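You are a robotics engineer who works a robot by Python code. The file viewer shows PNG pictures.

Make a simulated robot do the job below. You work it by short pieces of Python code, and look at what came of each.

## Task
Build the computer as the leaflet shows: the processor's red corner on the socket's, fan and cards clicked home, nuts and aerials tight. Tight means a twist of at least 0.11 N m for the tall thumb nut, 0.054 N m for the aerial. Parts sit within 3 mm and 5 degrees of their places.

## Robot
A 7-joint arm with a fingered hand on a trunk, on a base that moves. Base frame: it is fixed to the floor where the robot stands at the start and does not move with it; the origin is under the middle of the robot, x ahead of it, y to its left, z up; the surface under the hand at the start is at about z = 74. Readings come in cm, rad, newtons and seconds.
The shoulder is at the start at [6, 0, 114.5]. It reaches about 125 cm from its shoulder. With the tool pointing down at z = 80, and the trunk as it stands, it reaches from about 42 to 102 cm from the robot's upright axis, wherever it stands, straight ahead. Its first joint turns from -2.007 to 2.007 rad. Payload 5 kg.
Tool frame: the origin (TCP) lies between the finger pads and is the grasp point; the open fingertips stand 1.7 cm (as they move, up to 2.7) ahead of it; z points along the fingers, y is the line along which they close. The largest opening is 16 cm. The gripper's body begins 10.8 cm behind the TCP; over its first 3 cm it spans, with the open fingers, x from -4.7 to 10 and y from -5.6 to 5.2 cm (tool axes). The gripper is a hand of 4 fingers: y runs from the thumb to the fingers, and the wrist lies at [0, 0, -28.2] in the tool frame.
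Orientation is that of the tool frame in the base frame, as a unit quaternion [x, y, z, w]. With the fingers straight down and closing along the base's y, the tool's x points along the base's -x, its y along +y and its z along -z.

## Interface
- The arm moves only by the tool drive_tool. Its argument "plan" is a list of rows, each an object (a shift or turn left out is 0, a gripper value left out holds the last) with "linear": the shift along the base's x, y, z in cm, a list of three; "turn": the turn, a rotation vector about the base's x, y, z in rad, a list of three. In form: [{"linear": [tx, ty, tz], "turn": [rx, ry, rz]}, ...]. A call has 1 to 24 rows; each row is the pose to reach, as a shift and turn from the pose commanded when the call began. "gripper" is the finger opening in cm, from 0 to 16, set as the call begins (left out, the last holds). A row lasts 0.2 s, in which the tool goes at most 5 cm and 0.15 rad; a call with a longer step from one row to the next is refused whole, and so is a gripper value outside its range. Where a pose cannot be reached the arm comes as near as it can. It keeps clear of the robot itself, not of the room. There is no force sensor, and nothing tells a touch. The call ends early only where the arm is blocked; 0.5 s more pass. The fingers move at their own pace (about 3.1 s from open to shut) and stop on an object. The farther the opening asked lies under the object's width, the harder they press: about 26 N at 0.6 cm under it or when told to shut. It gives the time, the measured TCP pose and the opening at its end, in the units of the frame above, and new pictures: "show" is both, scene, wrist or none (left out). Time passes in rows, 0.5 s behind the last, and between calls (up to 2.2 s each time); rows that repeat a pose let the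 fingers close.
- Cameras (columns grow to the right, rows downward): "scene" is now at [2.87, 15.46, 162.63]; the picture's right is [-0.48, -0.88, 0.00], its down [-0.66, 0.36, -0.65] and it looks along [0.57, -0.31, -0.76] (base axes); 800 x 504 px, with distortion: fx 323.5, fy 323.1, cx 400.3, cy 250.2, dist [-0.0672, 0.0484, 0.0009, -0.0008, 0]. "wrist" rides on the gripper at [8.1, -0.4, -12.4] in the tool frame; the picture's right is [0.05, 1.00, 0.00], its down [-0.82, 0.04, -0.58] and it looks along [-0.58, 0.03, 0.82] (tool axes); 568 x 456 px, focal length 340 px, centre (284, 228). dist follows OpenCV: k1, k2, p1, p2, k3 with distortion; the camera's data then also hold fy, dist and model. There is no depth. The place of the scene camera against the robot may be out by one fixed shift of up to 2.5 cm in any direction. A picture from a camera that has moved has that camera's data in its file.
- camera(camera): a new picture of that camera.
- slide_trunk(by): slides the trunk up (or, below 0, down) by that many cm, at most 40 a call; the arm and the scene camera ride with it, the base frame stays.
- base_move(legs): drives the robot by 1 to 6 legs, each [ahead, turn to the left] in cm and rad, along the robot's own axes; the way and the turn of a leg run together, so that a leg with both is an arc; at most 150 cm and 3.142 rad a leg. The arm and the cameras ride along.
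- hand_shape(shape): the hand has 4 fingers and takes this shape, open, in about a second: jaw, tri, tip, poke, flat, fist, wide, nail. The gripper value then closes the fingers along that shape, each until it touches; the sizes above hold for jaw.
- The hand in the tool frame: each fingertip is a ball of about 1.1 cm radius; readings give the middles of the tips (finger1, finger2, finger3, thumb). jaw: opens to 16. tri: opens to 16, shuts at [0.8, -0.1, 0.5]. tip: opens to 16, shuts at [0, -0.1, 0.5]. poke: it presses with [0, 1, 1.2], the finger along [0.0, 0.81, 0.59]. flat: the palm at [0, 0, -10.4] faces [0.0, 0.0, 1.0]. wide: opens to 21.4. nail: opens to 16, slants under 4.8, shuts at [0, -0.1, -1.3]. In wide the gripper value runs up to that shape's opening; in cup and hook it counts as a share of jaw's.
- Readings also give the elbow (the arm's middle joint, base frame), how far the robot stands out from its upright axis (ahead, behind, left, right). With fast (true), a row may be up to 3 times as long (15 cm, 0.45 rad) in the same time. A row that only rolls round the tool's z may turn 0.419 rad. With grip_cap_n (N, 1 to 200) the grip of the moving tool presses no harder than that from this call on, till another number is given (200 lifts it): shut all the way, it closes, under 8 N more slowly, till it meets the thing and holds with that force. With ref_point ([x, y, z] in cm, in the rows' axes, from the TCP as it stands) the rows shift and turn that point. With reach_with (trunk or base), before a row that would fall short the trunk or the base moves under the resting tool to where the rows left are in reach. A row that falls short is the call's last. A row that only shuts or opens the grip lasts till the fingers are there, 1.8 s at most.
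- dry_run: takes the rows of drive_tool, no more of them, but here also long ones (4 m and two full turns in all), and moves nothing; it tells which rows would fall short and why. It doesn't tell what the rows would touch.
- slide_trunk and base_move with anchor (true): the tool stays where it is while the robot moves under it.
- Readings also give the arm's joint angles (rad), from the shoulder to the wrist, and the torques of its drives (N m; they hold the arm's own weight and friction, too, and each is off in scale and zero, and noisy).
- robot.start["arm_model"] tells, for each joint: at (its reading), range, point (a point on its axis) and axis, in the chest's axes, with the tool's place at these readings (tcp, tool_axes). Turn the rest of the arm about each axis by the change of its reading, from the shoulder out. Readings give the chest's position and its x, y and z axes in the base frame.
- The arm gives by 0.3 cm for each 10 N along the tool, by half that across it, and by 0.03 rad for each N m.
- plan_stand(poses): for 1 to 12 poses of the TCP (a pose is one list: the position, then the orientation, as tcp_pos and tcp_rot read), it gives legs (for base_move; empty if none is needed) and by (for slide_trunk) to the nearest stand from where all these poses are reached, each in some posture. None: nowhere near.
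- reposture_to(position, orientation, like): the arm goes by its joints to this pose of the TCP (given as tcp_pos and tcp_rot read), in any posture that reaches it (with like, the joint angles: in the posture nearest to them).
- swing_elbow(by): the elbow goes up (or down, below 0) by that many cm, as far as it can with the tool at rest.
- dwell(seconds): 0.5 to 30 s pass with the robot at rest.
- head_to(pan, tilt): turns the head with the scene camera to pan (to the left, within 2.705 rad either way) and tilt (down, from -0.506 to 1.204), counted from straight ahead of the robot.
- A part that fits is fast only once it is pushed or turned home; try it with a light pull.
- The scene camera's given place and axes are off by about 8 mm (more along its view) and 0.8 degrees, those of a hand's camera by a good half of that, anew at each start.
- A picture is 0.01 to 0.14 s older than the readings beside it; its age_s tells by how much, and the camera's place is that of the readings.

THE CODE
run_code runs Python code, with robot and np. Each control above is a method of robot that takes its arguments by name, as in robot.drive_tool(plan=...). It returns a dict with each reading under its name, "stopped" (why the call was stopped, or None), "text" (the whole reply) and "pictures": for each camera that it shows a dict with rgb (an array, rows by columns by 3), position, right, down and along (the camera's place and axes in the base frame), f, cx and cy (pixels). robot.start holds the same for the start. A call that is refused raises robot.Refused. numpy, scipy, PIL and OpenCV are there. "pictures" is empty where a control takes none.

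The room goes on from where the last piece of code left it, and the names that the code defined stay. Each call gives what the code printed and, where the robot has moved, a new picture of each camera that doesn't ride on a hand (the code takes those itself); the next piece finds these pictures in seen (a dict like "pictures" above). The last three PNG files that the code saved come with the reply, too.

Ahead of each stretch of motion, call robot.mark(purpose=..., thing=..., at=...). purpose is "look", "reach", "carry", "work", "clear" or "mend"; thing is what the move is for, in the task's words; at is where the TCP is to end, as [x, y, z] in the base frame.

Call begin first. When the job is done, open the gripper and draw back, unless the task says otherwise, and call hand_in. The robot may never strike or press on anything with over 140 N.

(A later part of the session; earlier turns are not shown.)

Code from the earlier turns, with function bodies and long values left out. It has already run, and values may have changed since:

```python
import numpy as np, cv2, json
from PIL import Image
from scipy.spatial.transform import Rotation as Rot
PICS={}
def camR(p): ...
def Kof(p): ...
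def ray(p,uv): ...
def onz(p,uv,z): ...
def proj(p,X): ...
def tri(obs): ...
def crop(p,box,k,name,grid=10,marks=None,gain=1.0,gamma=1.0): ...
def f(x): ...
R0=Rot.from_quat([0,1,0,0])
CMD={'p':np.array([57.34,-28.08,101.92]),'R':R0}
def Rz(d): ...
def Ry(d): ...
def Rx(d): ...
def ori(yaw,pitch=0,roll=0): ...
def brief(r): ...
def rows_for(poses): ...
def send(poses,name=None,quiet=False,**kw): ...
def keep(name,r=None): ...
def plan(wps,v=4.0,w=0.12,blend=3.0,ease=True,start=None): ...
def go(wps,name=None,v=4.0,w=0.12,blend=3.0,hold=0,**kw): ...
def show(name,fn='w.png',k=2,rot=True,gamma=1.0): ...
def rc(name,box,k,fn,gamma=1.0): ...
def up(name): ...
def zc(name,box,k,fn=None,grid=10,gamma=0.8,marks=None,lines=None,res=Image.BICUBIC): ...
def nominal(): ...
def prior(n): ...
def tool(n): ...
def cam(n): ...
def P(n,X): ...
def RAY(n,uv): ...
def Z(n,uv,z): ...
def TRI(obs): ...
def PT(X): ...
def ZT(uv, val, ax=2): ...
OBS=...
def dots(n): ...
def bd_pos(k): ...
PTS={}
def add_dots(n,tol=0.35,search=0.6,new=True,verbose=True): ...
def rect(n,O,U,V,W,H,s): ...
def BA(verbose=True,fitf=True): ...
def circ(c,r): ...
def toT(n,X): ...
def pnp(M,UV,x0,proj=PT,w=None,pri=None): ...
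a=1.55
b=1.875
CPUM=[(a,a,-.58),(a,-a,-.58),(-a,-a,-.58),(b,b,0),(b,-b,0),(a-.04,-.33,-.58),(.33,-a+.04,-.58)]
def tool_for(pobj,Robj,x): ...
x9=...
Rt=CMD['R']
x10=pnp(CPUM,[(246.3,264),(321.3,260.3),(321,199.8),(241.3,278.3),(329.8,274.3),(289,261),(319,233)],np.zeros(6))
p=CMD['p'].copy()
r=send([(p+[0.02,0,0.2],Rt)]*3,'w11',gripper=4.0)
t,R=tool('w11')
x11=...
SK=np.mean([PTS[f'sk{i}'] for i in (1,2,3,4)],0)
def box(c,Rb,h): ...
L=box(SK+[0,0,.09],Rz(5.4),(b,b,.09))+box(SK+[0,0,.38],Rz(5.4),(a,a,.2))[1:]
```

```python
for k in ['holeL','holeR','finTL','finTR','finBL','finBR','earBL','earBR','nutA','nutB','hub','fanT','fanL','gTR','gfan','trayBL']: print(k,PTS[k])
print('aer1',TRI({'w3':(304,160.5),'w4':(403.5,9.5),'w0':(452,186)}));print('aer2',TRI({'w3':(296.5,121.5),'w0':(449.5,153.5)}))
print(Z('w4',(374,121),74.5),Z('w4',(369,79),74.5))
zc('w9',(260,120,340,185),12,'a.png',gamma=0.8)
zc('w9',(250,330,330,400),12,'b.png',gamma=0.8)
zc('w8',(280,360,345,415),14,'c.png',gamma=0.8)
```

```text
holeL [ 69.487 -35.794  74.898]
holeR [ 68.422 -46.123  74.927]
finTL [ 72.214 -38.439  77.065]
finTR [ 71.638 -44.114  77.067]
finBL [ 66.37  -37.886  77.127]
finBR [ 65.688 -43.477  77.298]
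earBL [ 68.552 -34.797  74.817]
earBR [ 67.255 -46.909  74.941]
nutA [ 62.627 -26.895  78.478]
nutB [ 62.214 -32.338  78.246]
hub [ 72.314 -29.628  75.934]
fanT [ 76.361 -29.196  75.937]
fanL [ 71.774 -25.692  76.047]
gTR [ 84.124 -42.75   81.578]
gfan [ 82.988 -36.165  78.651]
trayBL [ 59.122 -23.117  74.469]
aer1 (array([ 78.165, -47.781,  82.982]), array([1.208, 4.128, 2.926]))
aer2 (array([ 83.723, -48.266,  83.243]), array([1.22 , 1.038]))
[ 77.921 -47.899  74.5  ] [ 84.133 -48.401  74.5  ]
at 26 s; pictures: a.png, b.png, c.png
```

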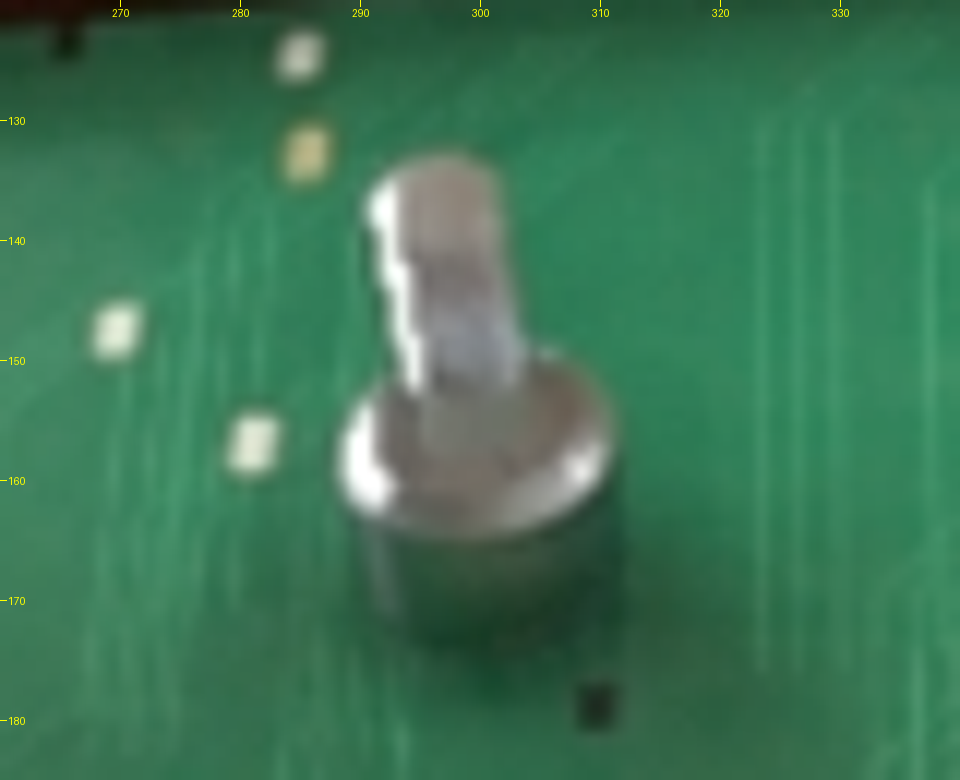

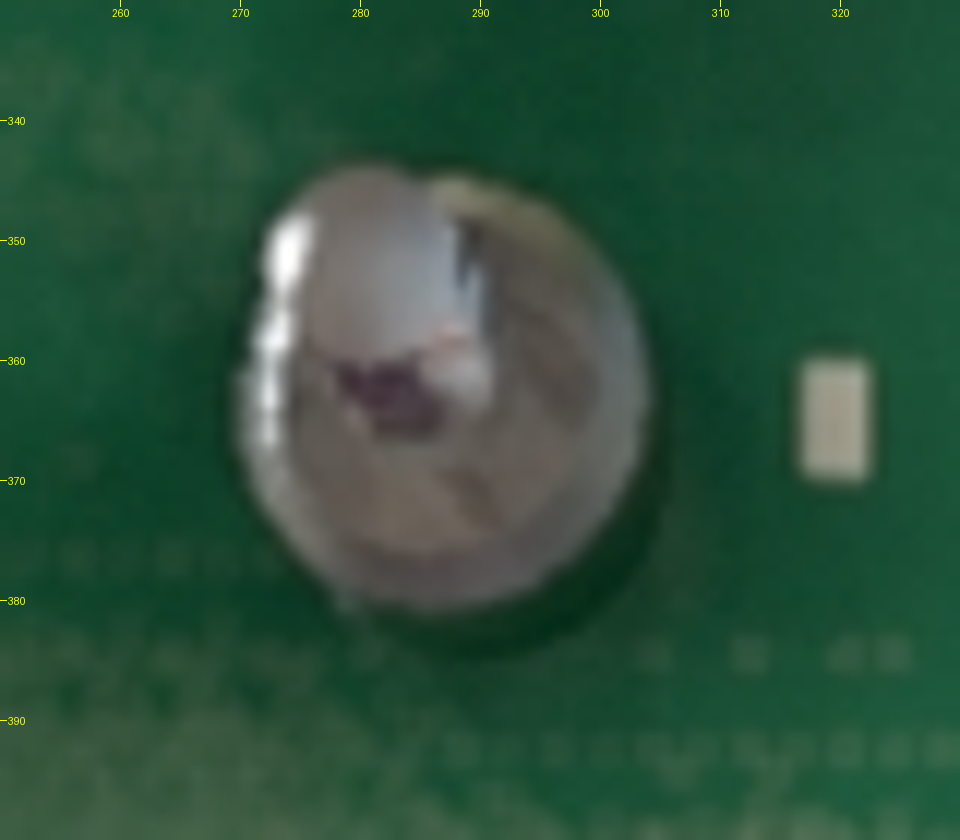

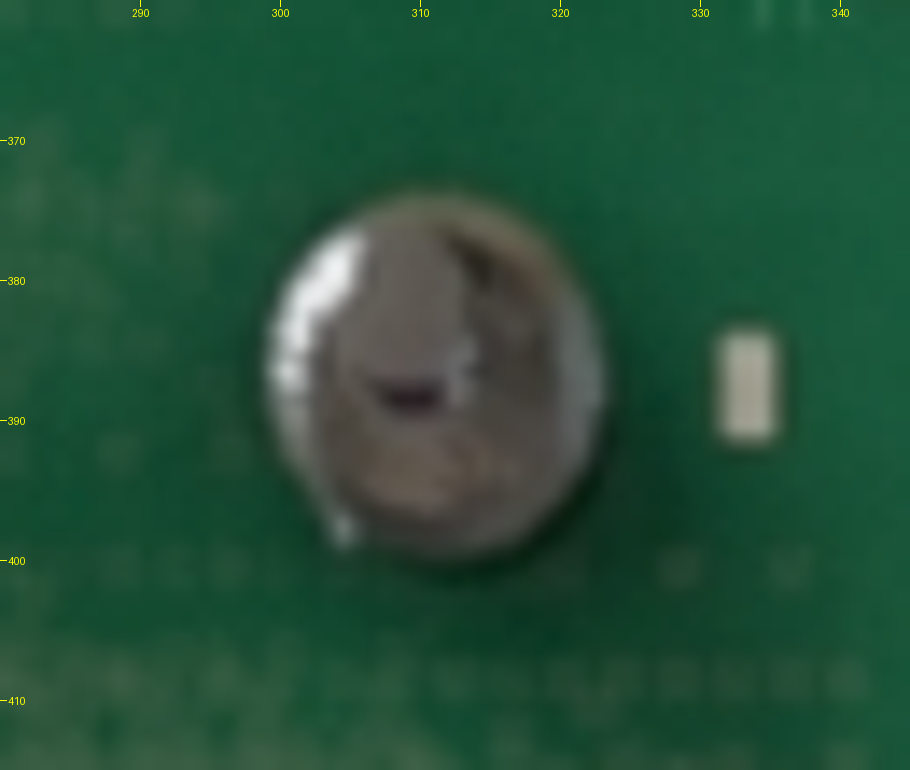

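```python
OBS['studLs']={'w9':(287.0,362.7),'w8':(311.0,386.8),'w1':(198.4,307.8)};OBS['studLt']={'w9':(280.5,351.7),'w8':(308.7,382),'w1':(196,303)}
OBS['studRs']={'w9':(299.7,156.7),'w1':(301.7,311)};OBS['studRt']={'w9':(296.3,137),'w1':(302,305)}
for k in ['studLs','studLt','studRs','studRt']: print(k,*TRI(OBS[k]))
print('pedestal',Z('w7',(269.5,293),75.7),Z('w7',(311.5,295),75.7))
r=go([([66.7,3.7,80],Rt),([67,1,85],ori(-88))],v=2.5,quiet=True)
r=robot.hand_shape(shape='jaw')
robot.mark(purpose='reach',thing='cooler',at=[68.95,-40.96,77])
r=go([([68.5,-34,86],ori(-95)),([68.95,-40.96,83],ori(-95.9))],'w12',gripper=7.2,grip_cap_n=20)
print(r['fingertips']);show('w12',gamma=0.75)
```

```text
studLs [66.309  9.14  76.636] [0.14  0.177 0.123]
studLt [66.306  9.125 77.923] [0.939 0.517 0.127]
studRs [67.279 -1.244 76.687] [0.836 0.45 ]
studRt [67.308 -1.188 78.078] [1.778 0.923]
pedestal [ 61.359 -39.285  75.7  ] [ 61.206 -41.584  75.7  ]
t 31.4 stop None tcp [69.03, -41.0, 82.98] err [ 0.08 -0.04 -0.02] rerr [-0.001  0.001  0.003] gap 7.23 
  q [0.543, 0.885, -0.051, 1.532, 0.058, 0.726, -0.517] tau [1.05, -34.98, -1.34, -15.71, -0.22, -0.62, 0.12]
[[2.97, 4.63, 0.52], [0.03, 4.57, 0.53], [-2.96, 4.61, 0.53], [-0.02, -4.86, 0.4]]
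at 31 s; pictures: scene, w.png
```

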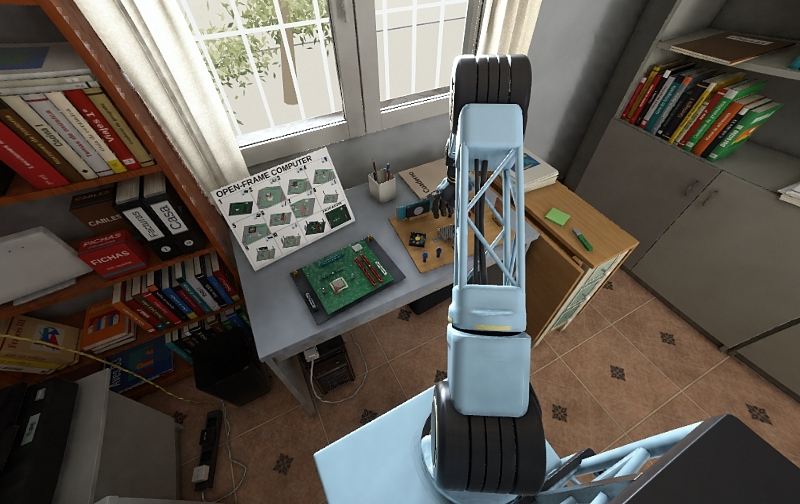

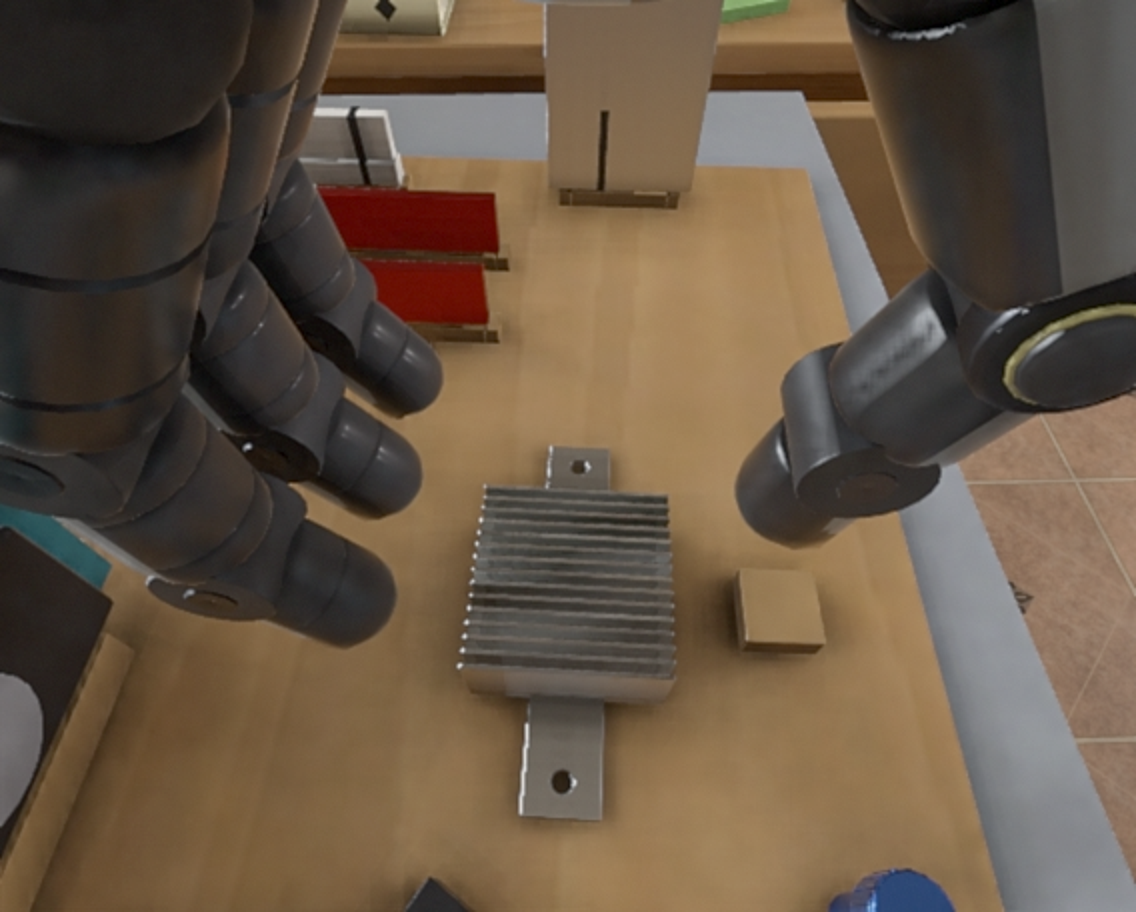

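```python
zc('w12',(215,210,425,420),6,'a.png',gamma=0.8,marks=P('w12',np.array([PTS[k] for k in ['holeL','holeR','finTL','finTR','finBL','finBR','earBL','earBR']])))
zc('w12',(140,0,420,185),5,'b.png',gamma=0.8)
```

```text
at 31 s; pictures: a.png, b.png
```

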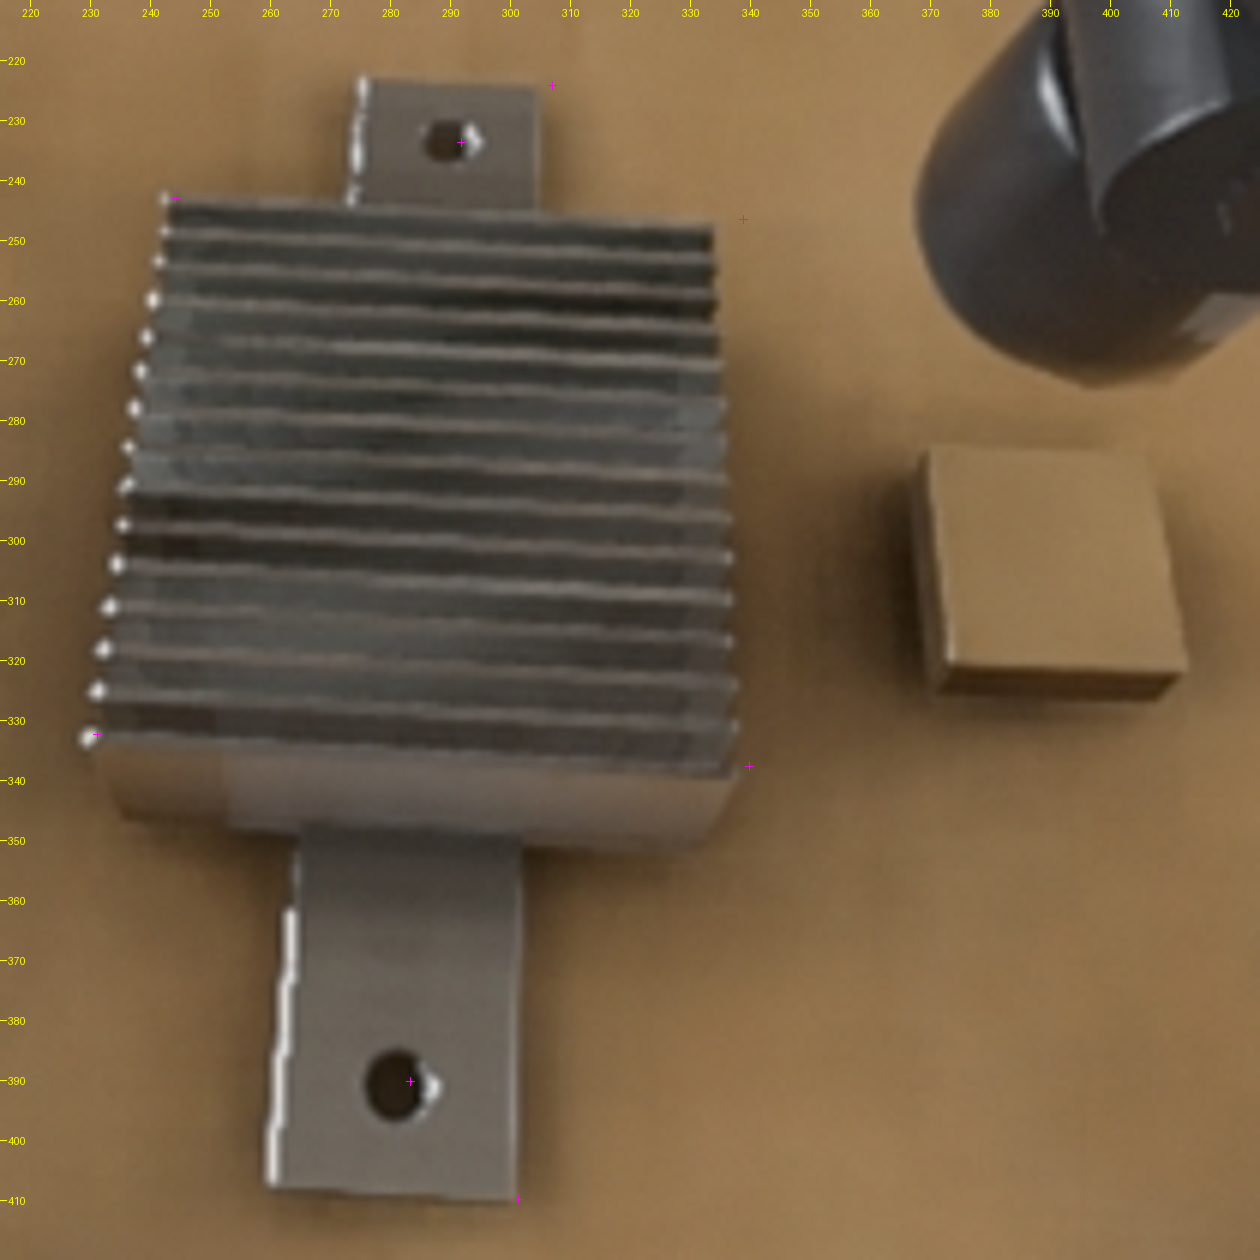

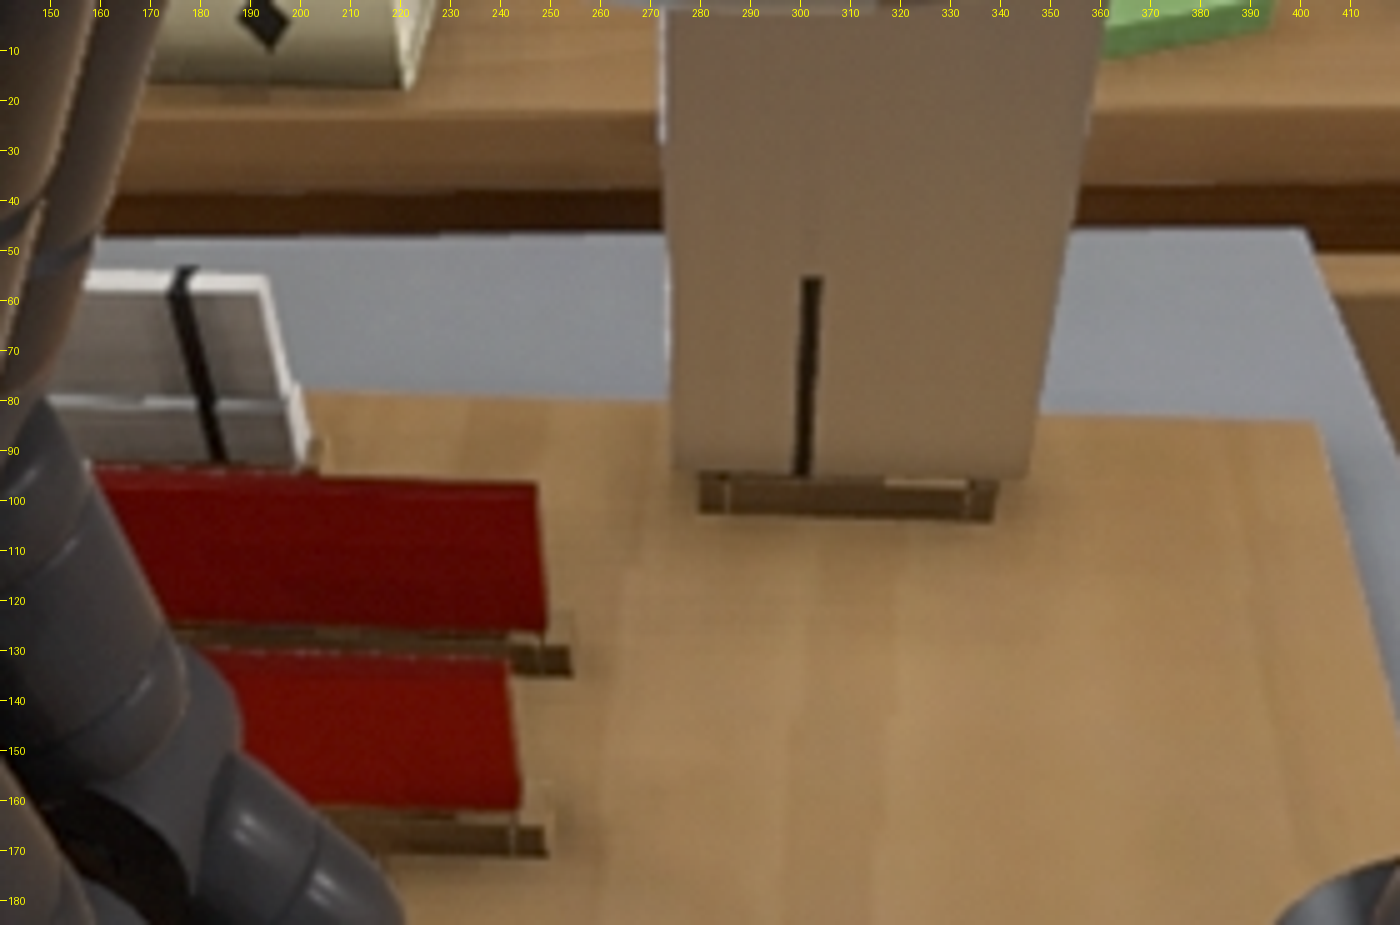

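```python
for k,uv in dict(holeL=(281.6,390.8),holeR=(289.7,233.5),finTL=(229.7,333),finTR=(242.4,243),finBL=(337.8,338.7),finBR=(333.8,247.3),earBL=(301,410.3),earBR=(305,224.3)).items(): OBS[k]['w12']=uv
OBS['finBR'].pop('w0')
BA()
hL,hR=PTS['holeL'],PTS['holeR'];CC=(hL+hR)/2;cy=np.degrees(np.arctan2(-(hL-hR)[0],(hL-hR)[1]));print(CC,cy,np.linalg.norm(hL-hR))
for k in ['finTL','finTR','finBL','finBR']: print(k,Rz(-cy).apply(PTS[k]-CC))
print([Z('w12',uv,75.7) for uv in [(369.5,284.5),(405.5,285.5),(413,321.5),(373.5,320.5)]])
t,R=tool('w12');print(t,CMD['p'],(R*CMD['R'].inv()).as_rotvec())
```

```text
mount [  8.363  -0.17  -12.551] d [ 0.277  0.137 -0.057] sd [0.033 0.032 0.168] rot [-0.015  0.    -0.008] sd [0.001 0.001 0.001] f 340.27 zb 75.801 0.172 med px 0.1 n 448
pose corr rms [0.032 0.036 0.024 0.001 0.001 0.001]
bad [('studRt', 'w1', np.float64(1.7))]
[ 69.04  -40.98   74.843] -5.613245510579426 10.432468848448252
finTL [2.963 2.848 2.192]
finTR [ 2.971 -2.879  2.185]
finBL [-2.883  2.832  2.213]
finBR [-2.839 -2.874  2.224]
[array([ 63.744, -41.563,  75.7  ]), array([ 61.475, -41.402,  75.7  ]), array([ 61.6 , -39.08,  75.7 ]), array([ 63.94 , -39.238,  75.7  ])]
[ 68.999 -40.928  82.936] [ 68.95 -40.96  83.  ] [-0.     0.002  0.   ]
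at 31 s; pictures: none, as the robot has not moved
```

```python
Rc=ori(-95.6)
r=go([([69.05,-41.0,79.5],Rc),([69.05,-41.0,77.2],Rc)],'w13',v=1.2,blend=1,gripper=6.6)
print(r['fingertips'])
r=send([(CMD['p'],Rc)]*3,'w14',gripper=4.5,grip_cap_n=20)
print(r['fingertips']);show('w13','a.png',gamma=0.75);show('w14',gamma=0.75)
```

```text
t 33.2 stop None tcp [69.44, -41.01, 78.43] err [ 0.39 -0.01  1.23] rerr [-0.024 -0.033  0.004] gap 6.56 
  q [0.543, 0.944, -0.044, 1.541, 0.056, 0.614, -0.52] tau [1.64, -19.62, -2.83, -4.26, -0.37, 0.64, 0.27]
[[3.06, 4.27, 0.63], [-0.03, 4.36, 0.53], [-2.97, 4.06, 0.38], [-0.03, -4.51, 0.41]]
t 35.1 stop None tcp [69.76, -41.1, 78.45] err [ 0.71 -0.1   1.25] rerr [-0.029 -0.04   0.01 ] gap 4.69 
  q [0.541, 0.942, -0.044, 1.541, 0.056, 0.611, -0.522] tau [3.05, -16.52, -5.42, 1.19, -0.59, 2.32, 0.49]
[[3.06, 3.32, 0.6], [-0.01, 3.3, 0.66], [-3.07, 3.78, 0.55], [-0.04, -3.47, 0.43]]
at 35 s; pictures: scene, a.png, w.png
```

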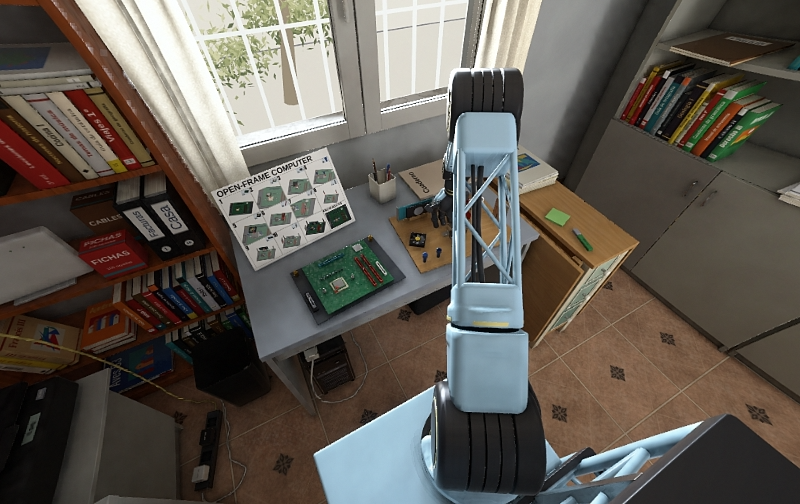

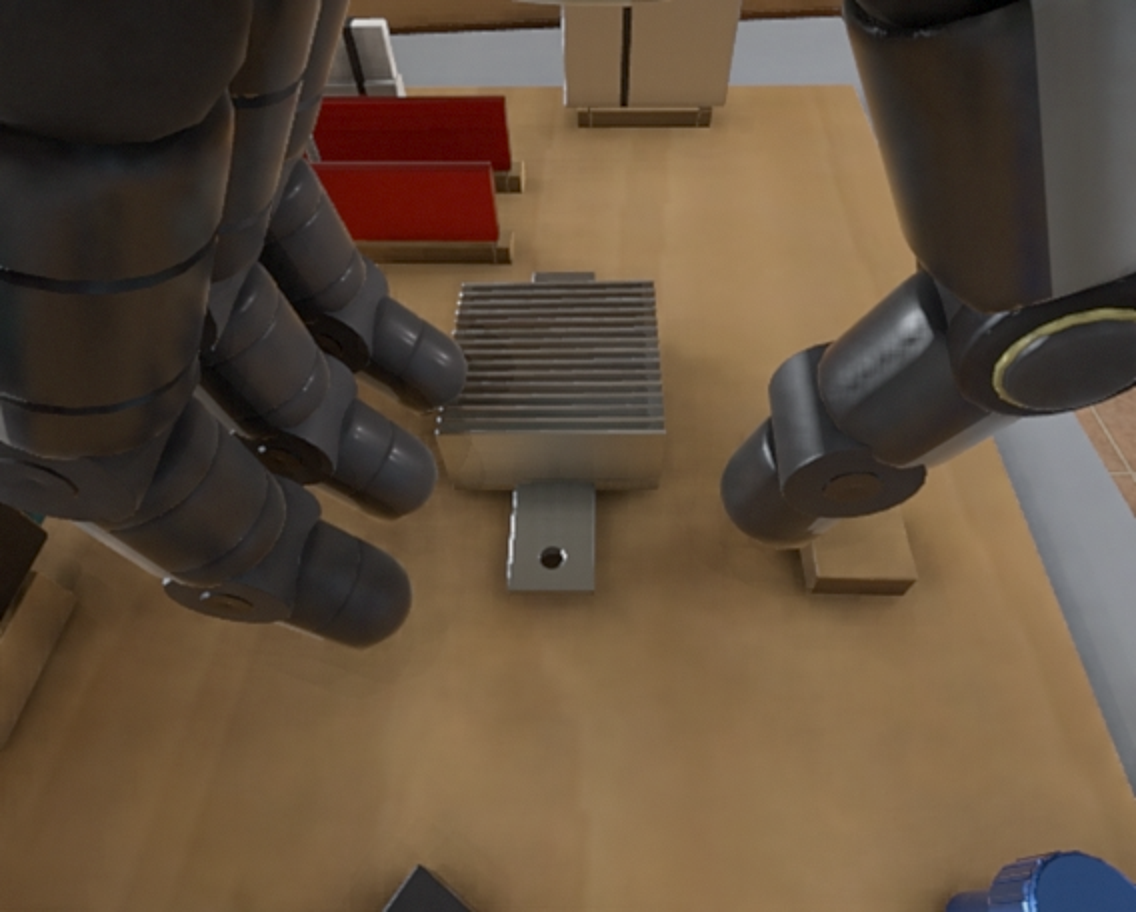

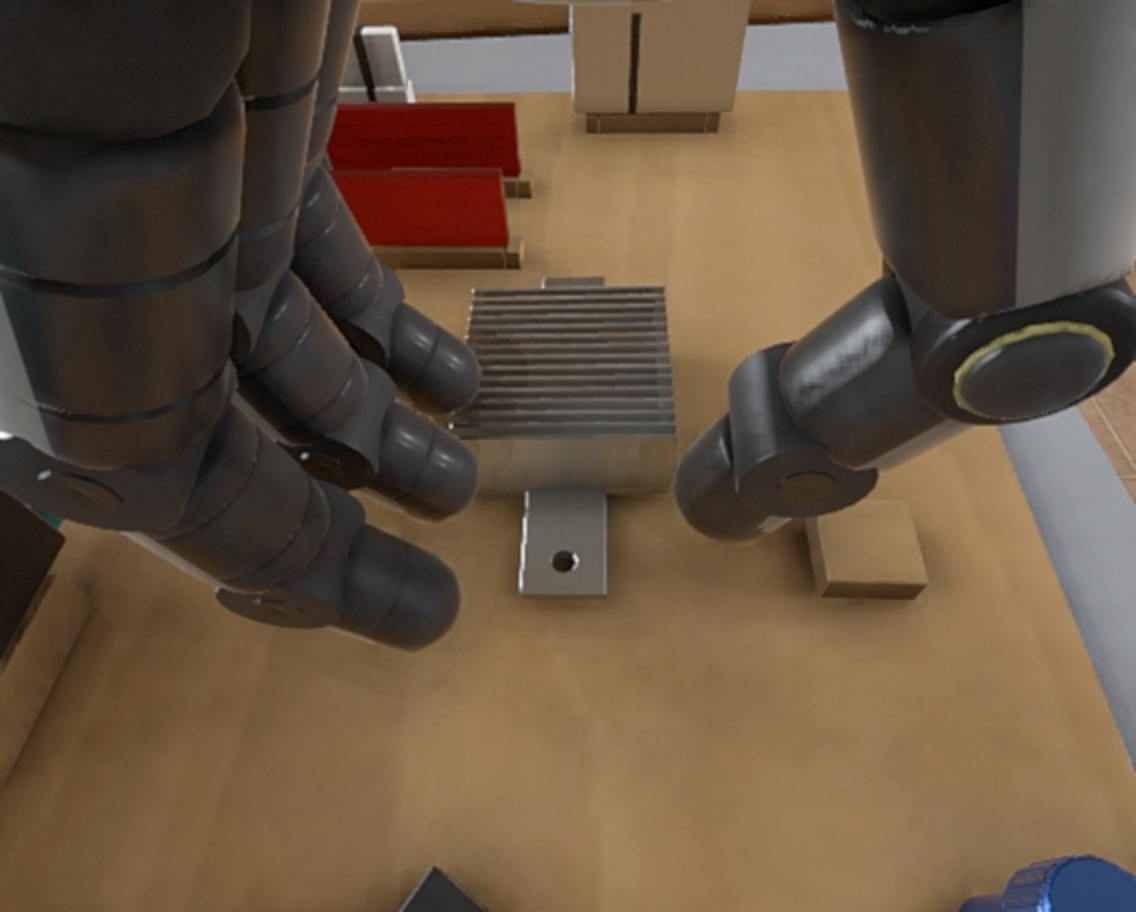

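```python
robot.mark(purpose='mend',thing='cooler',at=[69.05,-41.0,81])
r=go([([69.05,-41.0,81],Rc)],'w15',v=1.5,gripper=7.2)
print(r['fingertips']);show('w15',gamma=0.75)
for n,uv in [('w13',(276,279)),('w14',(282.3,280.8))]: print(Z(n,uv,74.85))
```

```text
t 36.5 stop None tcp [68.99, -41.04, 81.06] err [-0.06 -0.04  0.06] rerr [ 0.001 -0.001  0.   ] gap 7.18 
  q [0.548, 0.915, -0.044, 1.525, 0.056, 0.703, -0.52] tau [0.41, -35.05, -1.15, -15.64, -0.17, -0.5, 0.17]
[[2.96, 4.64, 0.56], [0.04, 4.59, 0.62], [-3.01, 4.59, 0.63], [-0.04, -4.76, 0.46]]
[ 70.209 -40.473  74.85 ]
[ 70.216 -40.562  74.85 ]
at 36 s; pictures: scene, w.png
```

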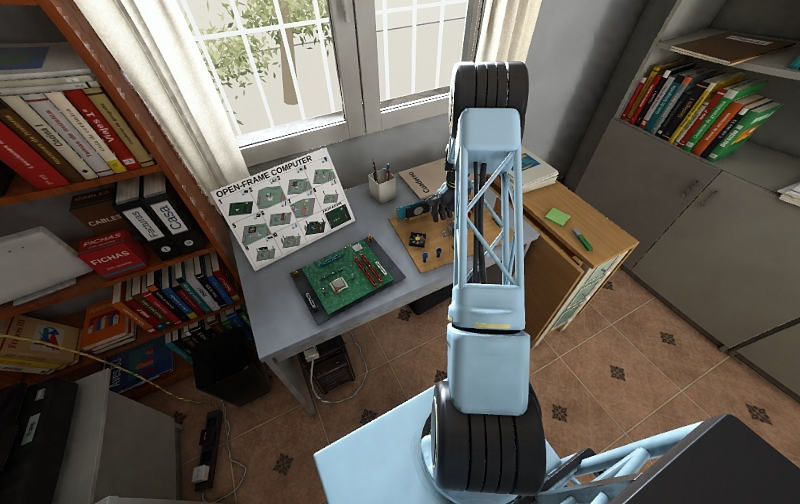

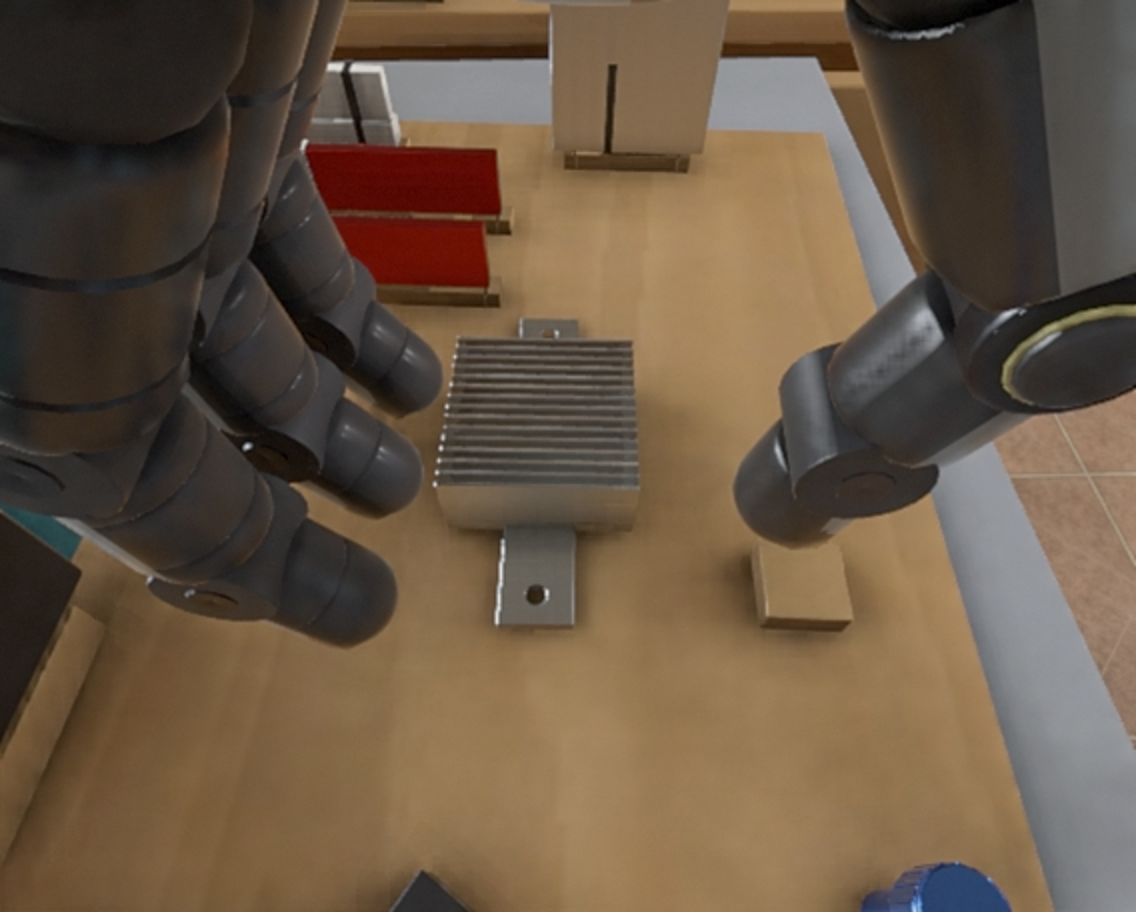

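```python
zc('w15',(205,150,335,325),7,'a.png',gamma=0.8)
for nm,uv,x in [('f2 dip',(140,230),1.15),('f1 dip',(105.5,300),4.15),('f1 pip',(15,239),4.2),('f1 dipback',(74,291),4.15),('t dip',(433,246),1.3),('t pip',(543,181),1.4)]: print(nm,ZT(uv,x,0))
zc('w3',(280,110,325,230),9,'b.png',gamma=0.6)
zc('w4',(350,0,430,140),8,'c.png',gamma=0.6)
```

```text
f2 dip [ 1.15   5.912 -1.335]
f1 dip [ 4.15   6.182 -1.43 ]
f1 pip [ 4.2    6.746 -5.364]
f1 dipback [ 4.15   6.957 -2.077]
t dip [ 1.3   -5.492 -1.519]
t pip [ 1.4   -7.153 -5.386]
at 36 s; pictures: a.png, b.png, c.png
```

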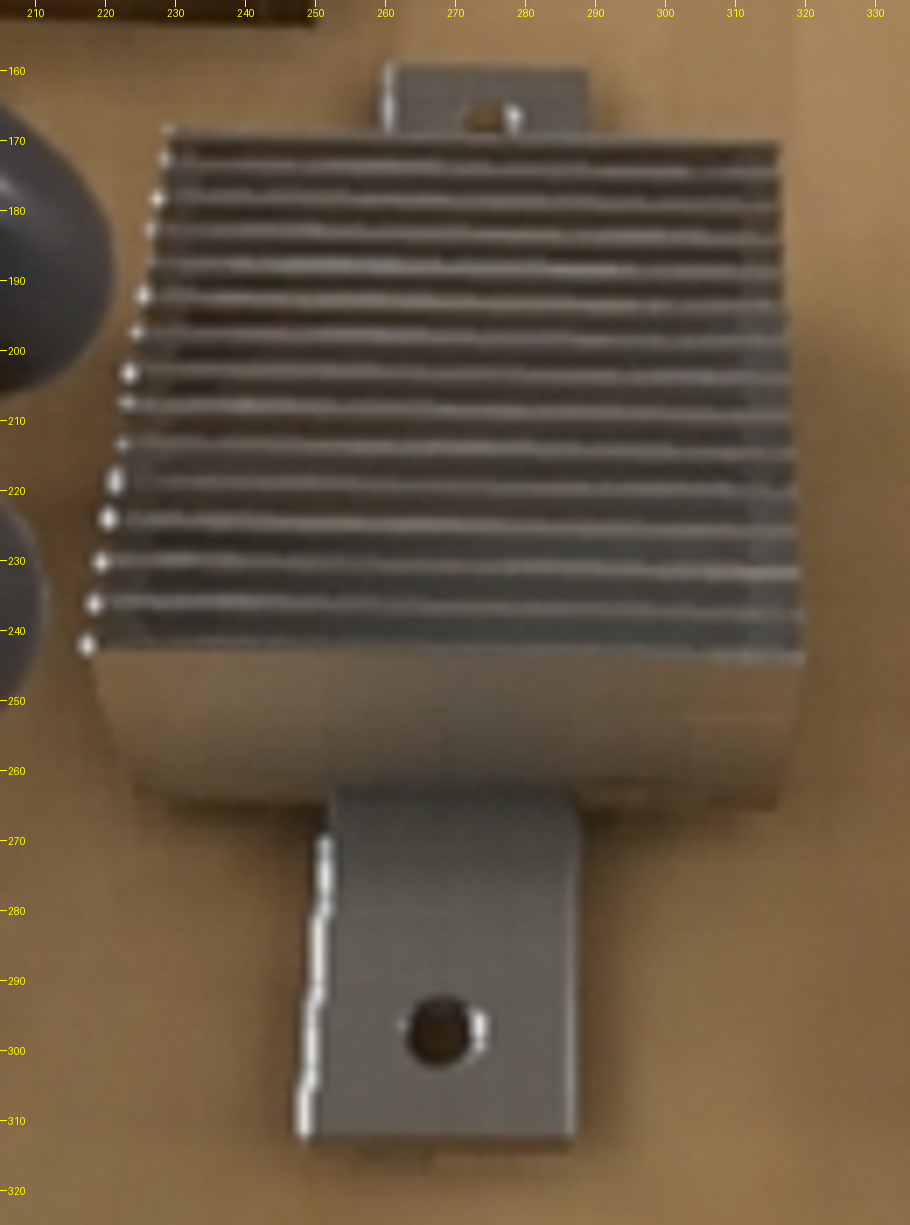

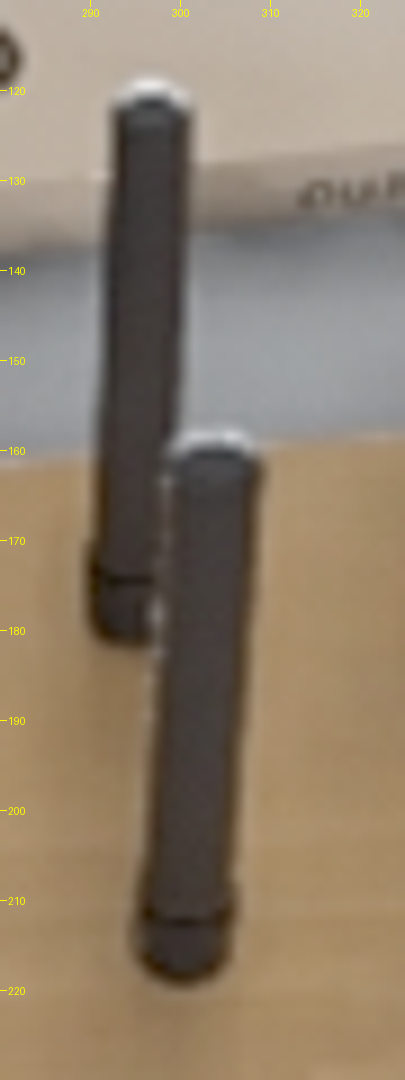

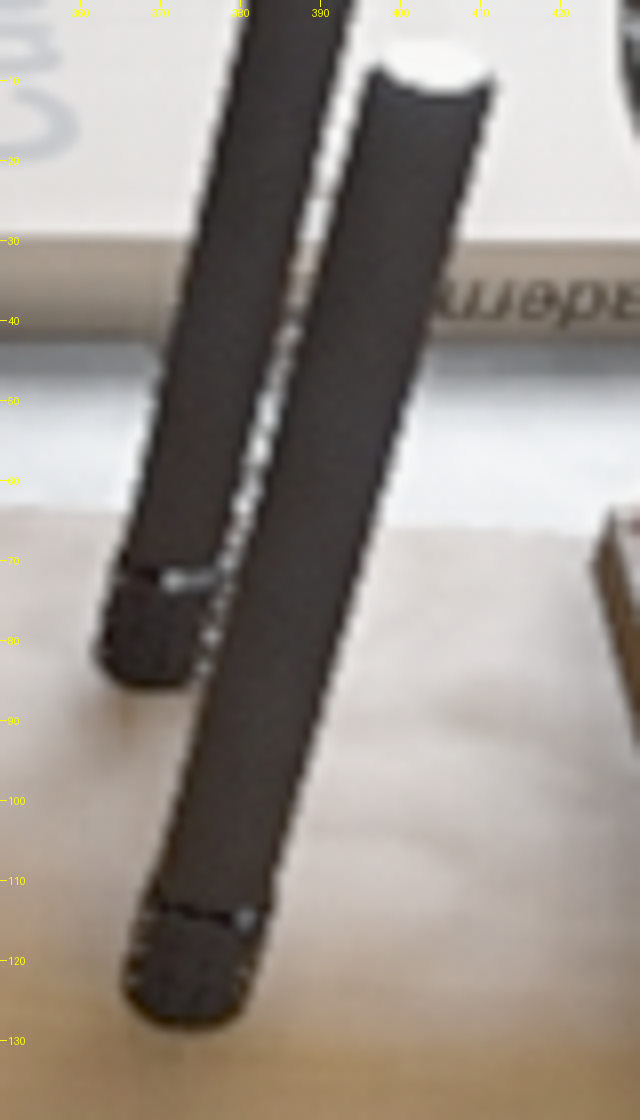

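```python
h1,h2=Z('w15',(268,297.2),74.85),Z('w15',(274.7,167),74.85)
F=np.array([Z('w15',uv,77.05) for uv in [(217.3,242),(320,243.8),(316.3,170),(228.7,168.4)]])
CC2=(h1+h2)/2;cy=np.degrees(np.arctan2(-(h1-h2)[0],(h1-h2)[1]));print(CC2,cy,np.linalg.norm(h1-h2),F.mean(0))
OBS['a1t']={'w4':(403.8,8.8),'w3':(304,161)};OBS['a1b']={'w4':(373,123.5),'w3':(300.3,214.5)};OBS['a2b']={'w4':(368,81.5),'w3':(294,178)}
for k in ['a1t','a1b','a2b']: print(k,*TRI(OBS[k]))
print('aerial in cooler frame',Rz(-cy).apply(TRI(OBS['a1t'])[0]-CC2))
```

```text
[ 69.911 -45.797  74.85 ] -3.5231491051615196 10.536551802178352 [ 69.922 -45.804  77.05 ]
a1t [ 77.674 -47.772  83.414] [0.121 0.077]
a1b [ 77.791 -47.819  74.378] [0.002 0.001]
a2b [ 83.606 -48.209  74.603] [0.101 0.073]
aerial in cooler frame [ 7.87  -1.494  8.564]
at 36 s; pictures: none, as the robot has not moved
```

```python
Rc=ori(-93.6,0,6)
c=np.array([69.9,-45.75,0])+Rz(-3.6).apply([-0.3,0,0])
robot.mark(purpose='reach',thing='cooler',at=[c[0],c[1],76.8])
r=go([(c+[-0.3,0,80.3],Rc),(c+[0,0,78.8],Rc),(c+[0,0,76.85],Rc)],'w16',v=1.5,blend=0.8,gripper=6.9)
print(r['fingertips']);show('w16',gamma=0.75)
```

```text
t 38.4 stop None tcp [69.45, -45.71, 77.08] err [-0.15  0.02  0.23] rerr [-0.001  0.004  0.   ] gap 6.85 
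  q [0.654, 0.983, 0.019, 1.489, 0.072, 0.586, -0.641] tau [0.23, -34.07, -0.27, -14.57, -0.26, -1.03, 0.15]
[[3.05, 4.52, 0.62], [0.0, 4.59, 0.54], [-2.95, 4.51, 0.55], [0.01, -4.7, 0.4]]
at 38 s; pictures: scene, w.png
```

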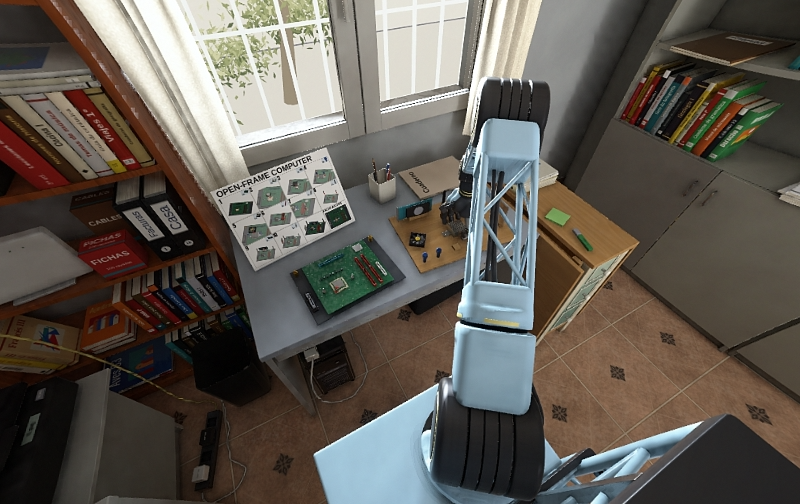

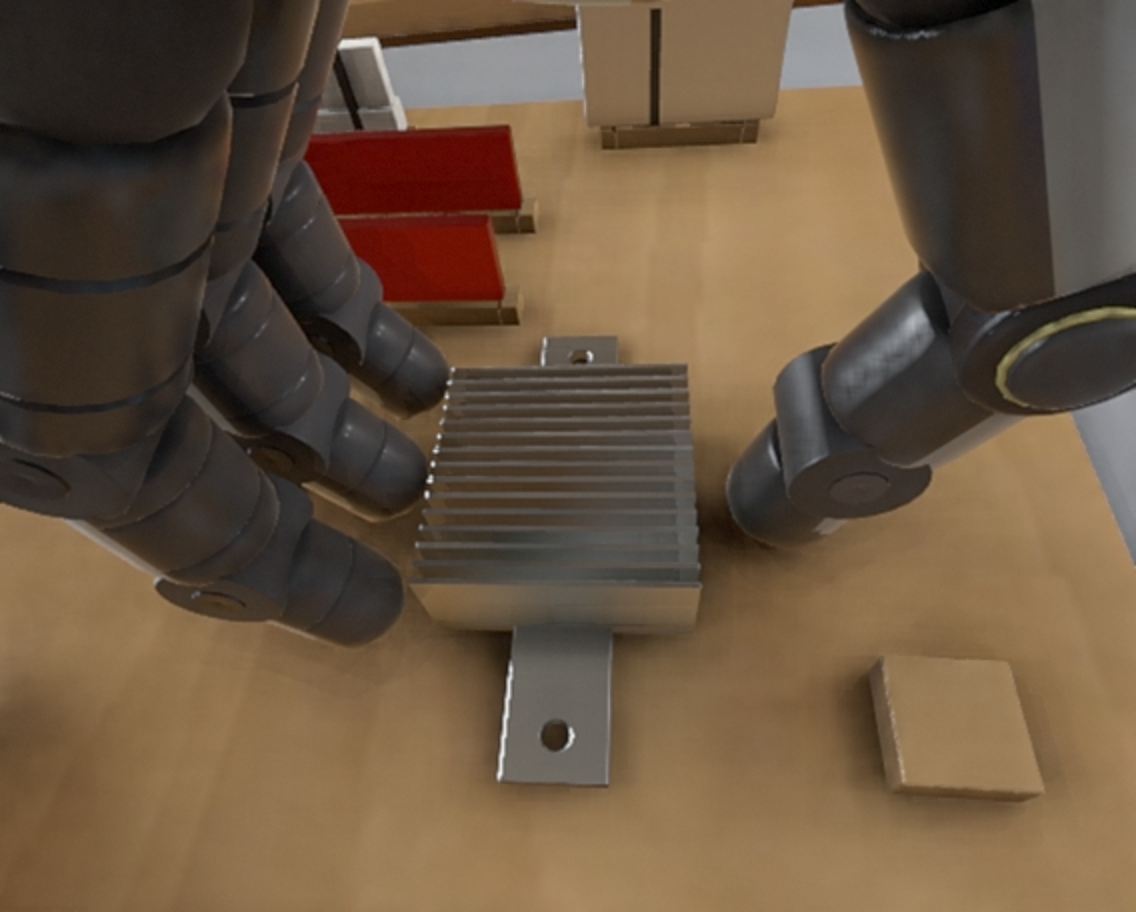

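```python
Rc=ori(-93.6,0,4)
p=np.array([69.5,-45.73,77.0])
r=send([(p,Rc)]*3,'w17',gripper=4.5,grip_cap_n=18)
print(r['fingertips']);show('w17',gamma=0.75)
PICS['s17']=robot.camera(camera='scene')['pictures']['scene'];zc('s17',(400,160,500,260),9,'a.png')
```

```text
t 39.5 stop None tcp [69.49, -45.76, 76.93] err [-0.01 -0.03 -0.07] rerr [ 0.002 -0.001 -0.001] gap 5.41 
  q [0.642, 0.991, 0.005, 1.47, 0.063, 0.621, -0.628] tau [0.55, -37.43, 0.0, -15.9, -0.16, -0.64, 0.14]
[[2.99, 3.75, 0.59], [0.02, 3.8, 0.69], [-2.98, 3.78, 0.62], [0.04, -3.79, 0.4]]
at 39 s; pictures: scene, w.png, a.png
```

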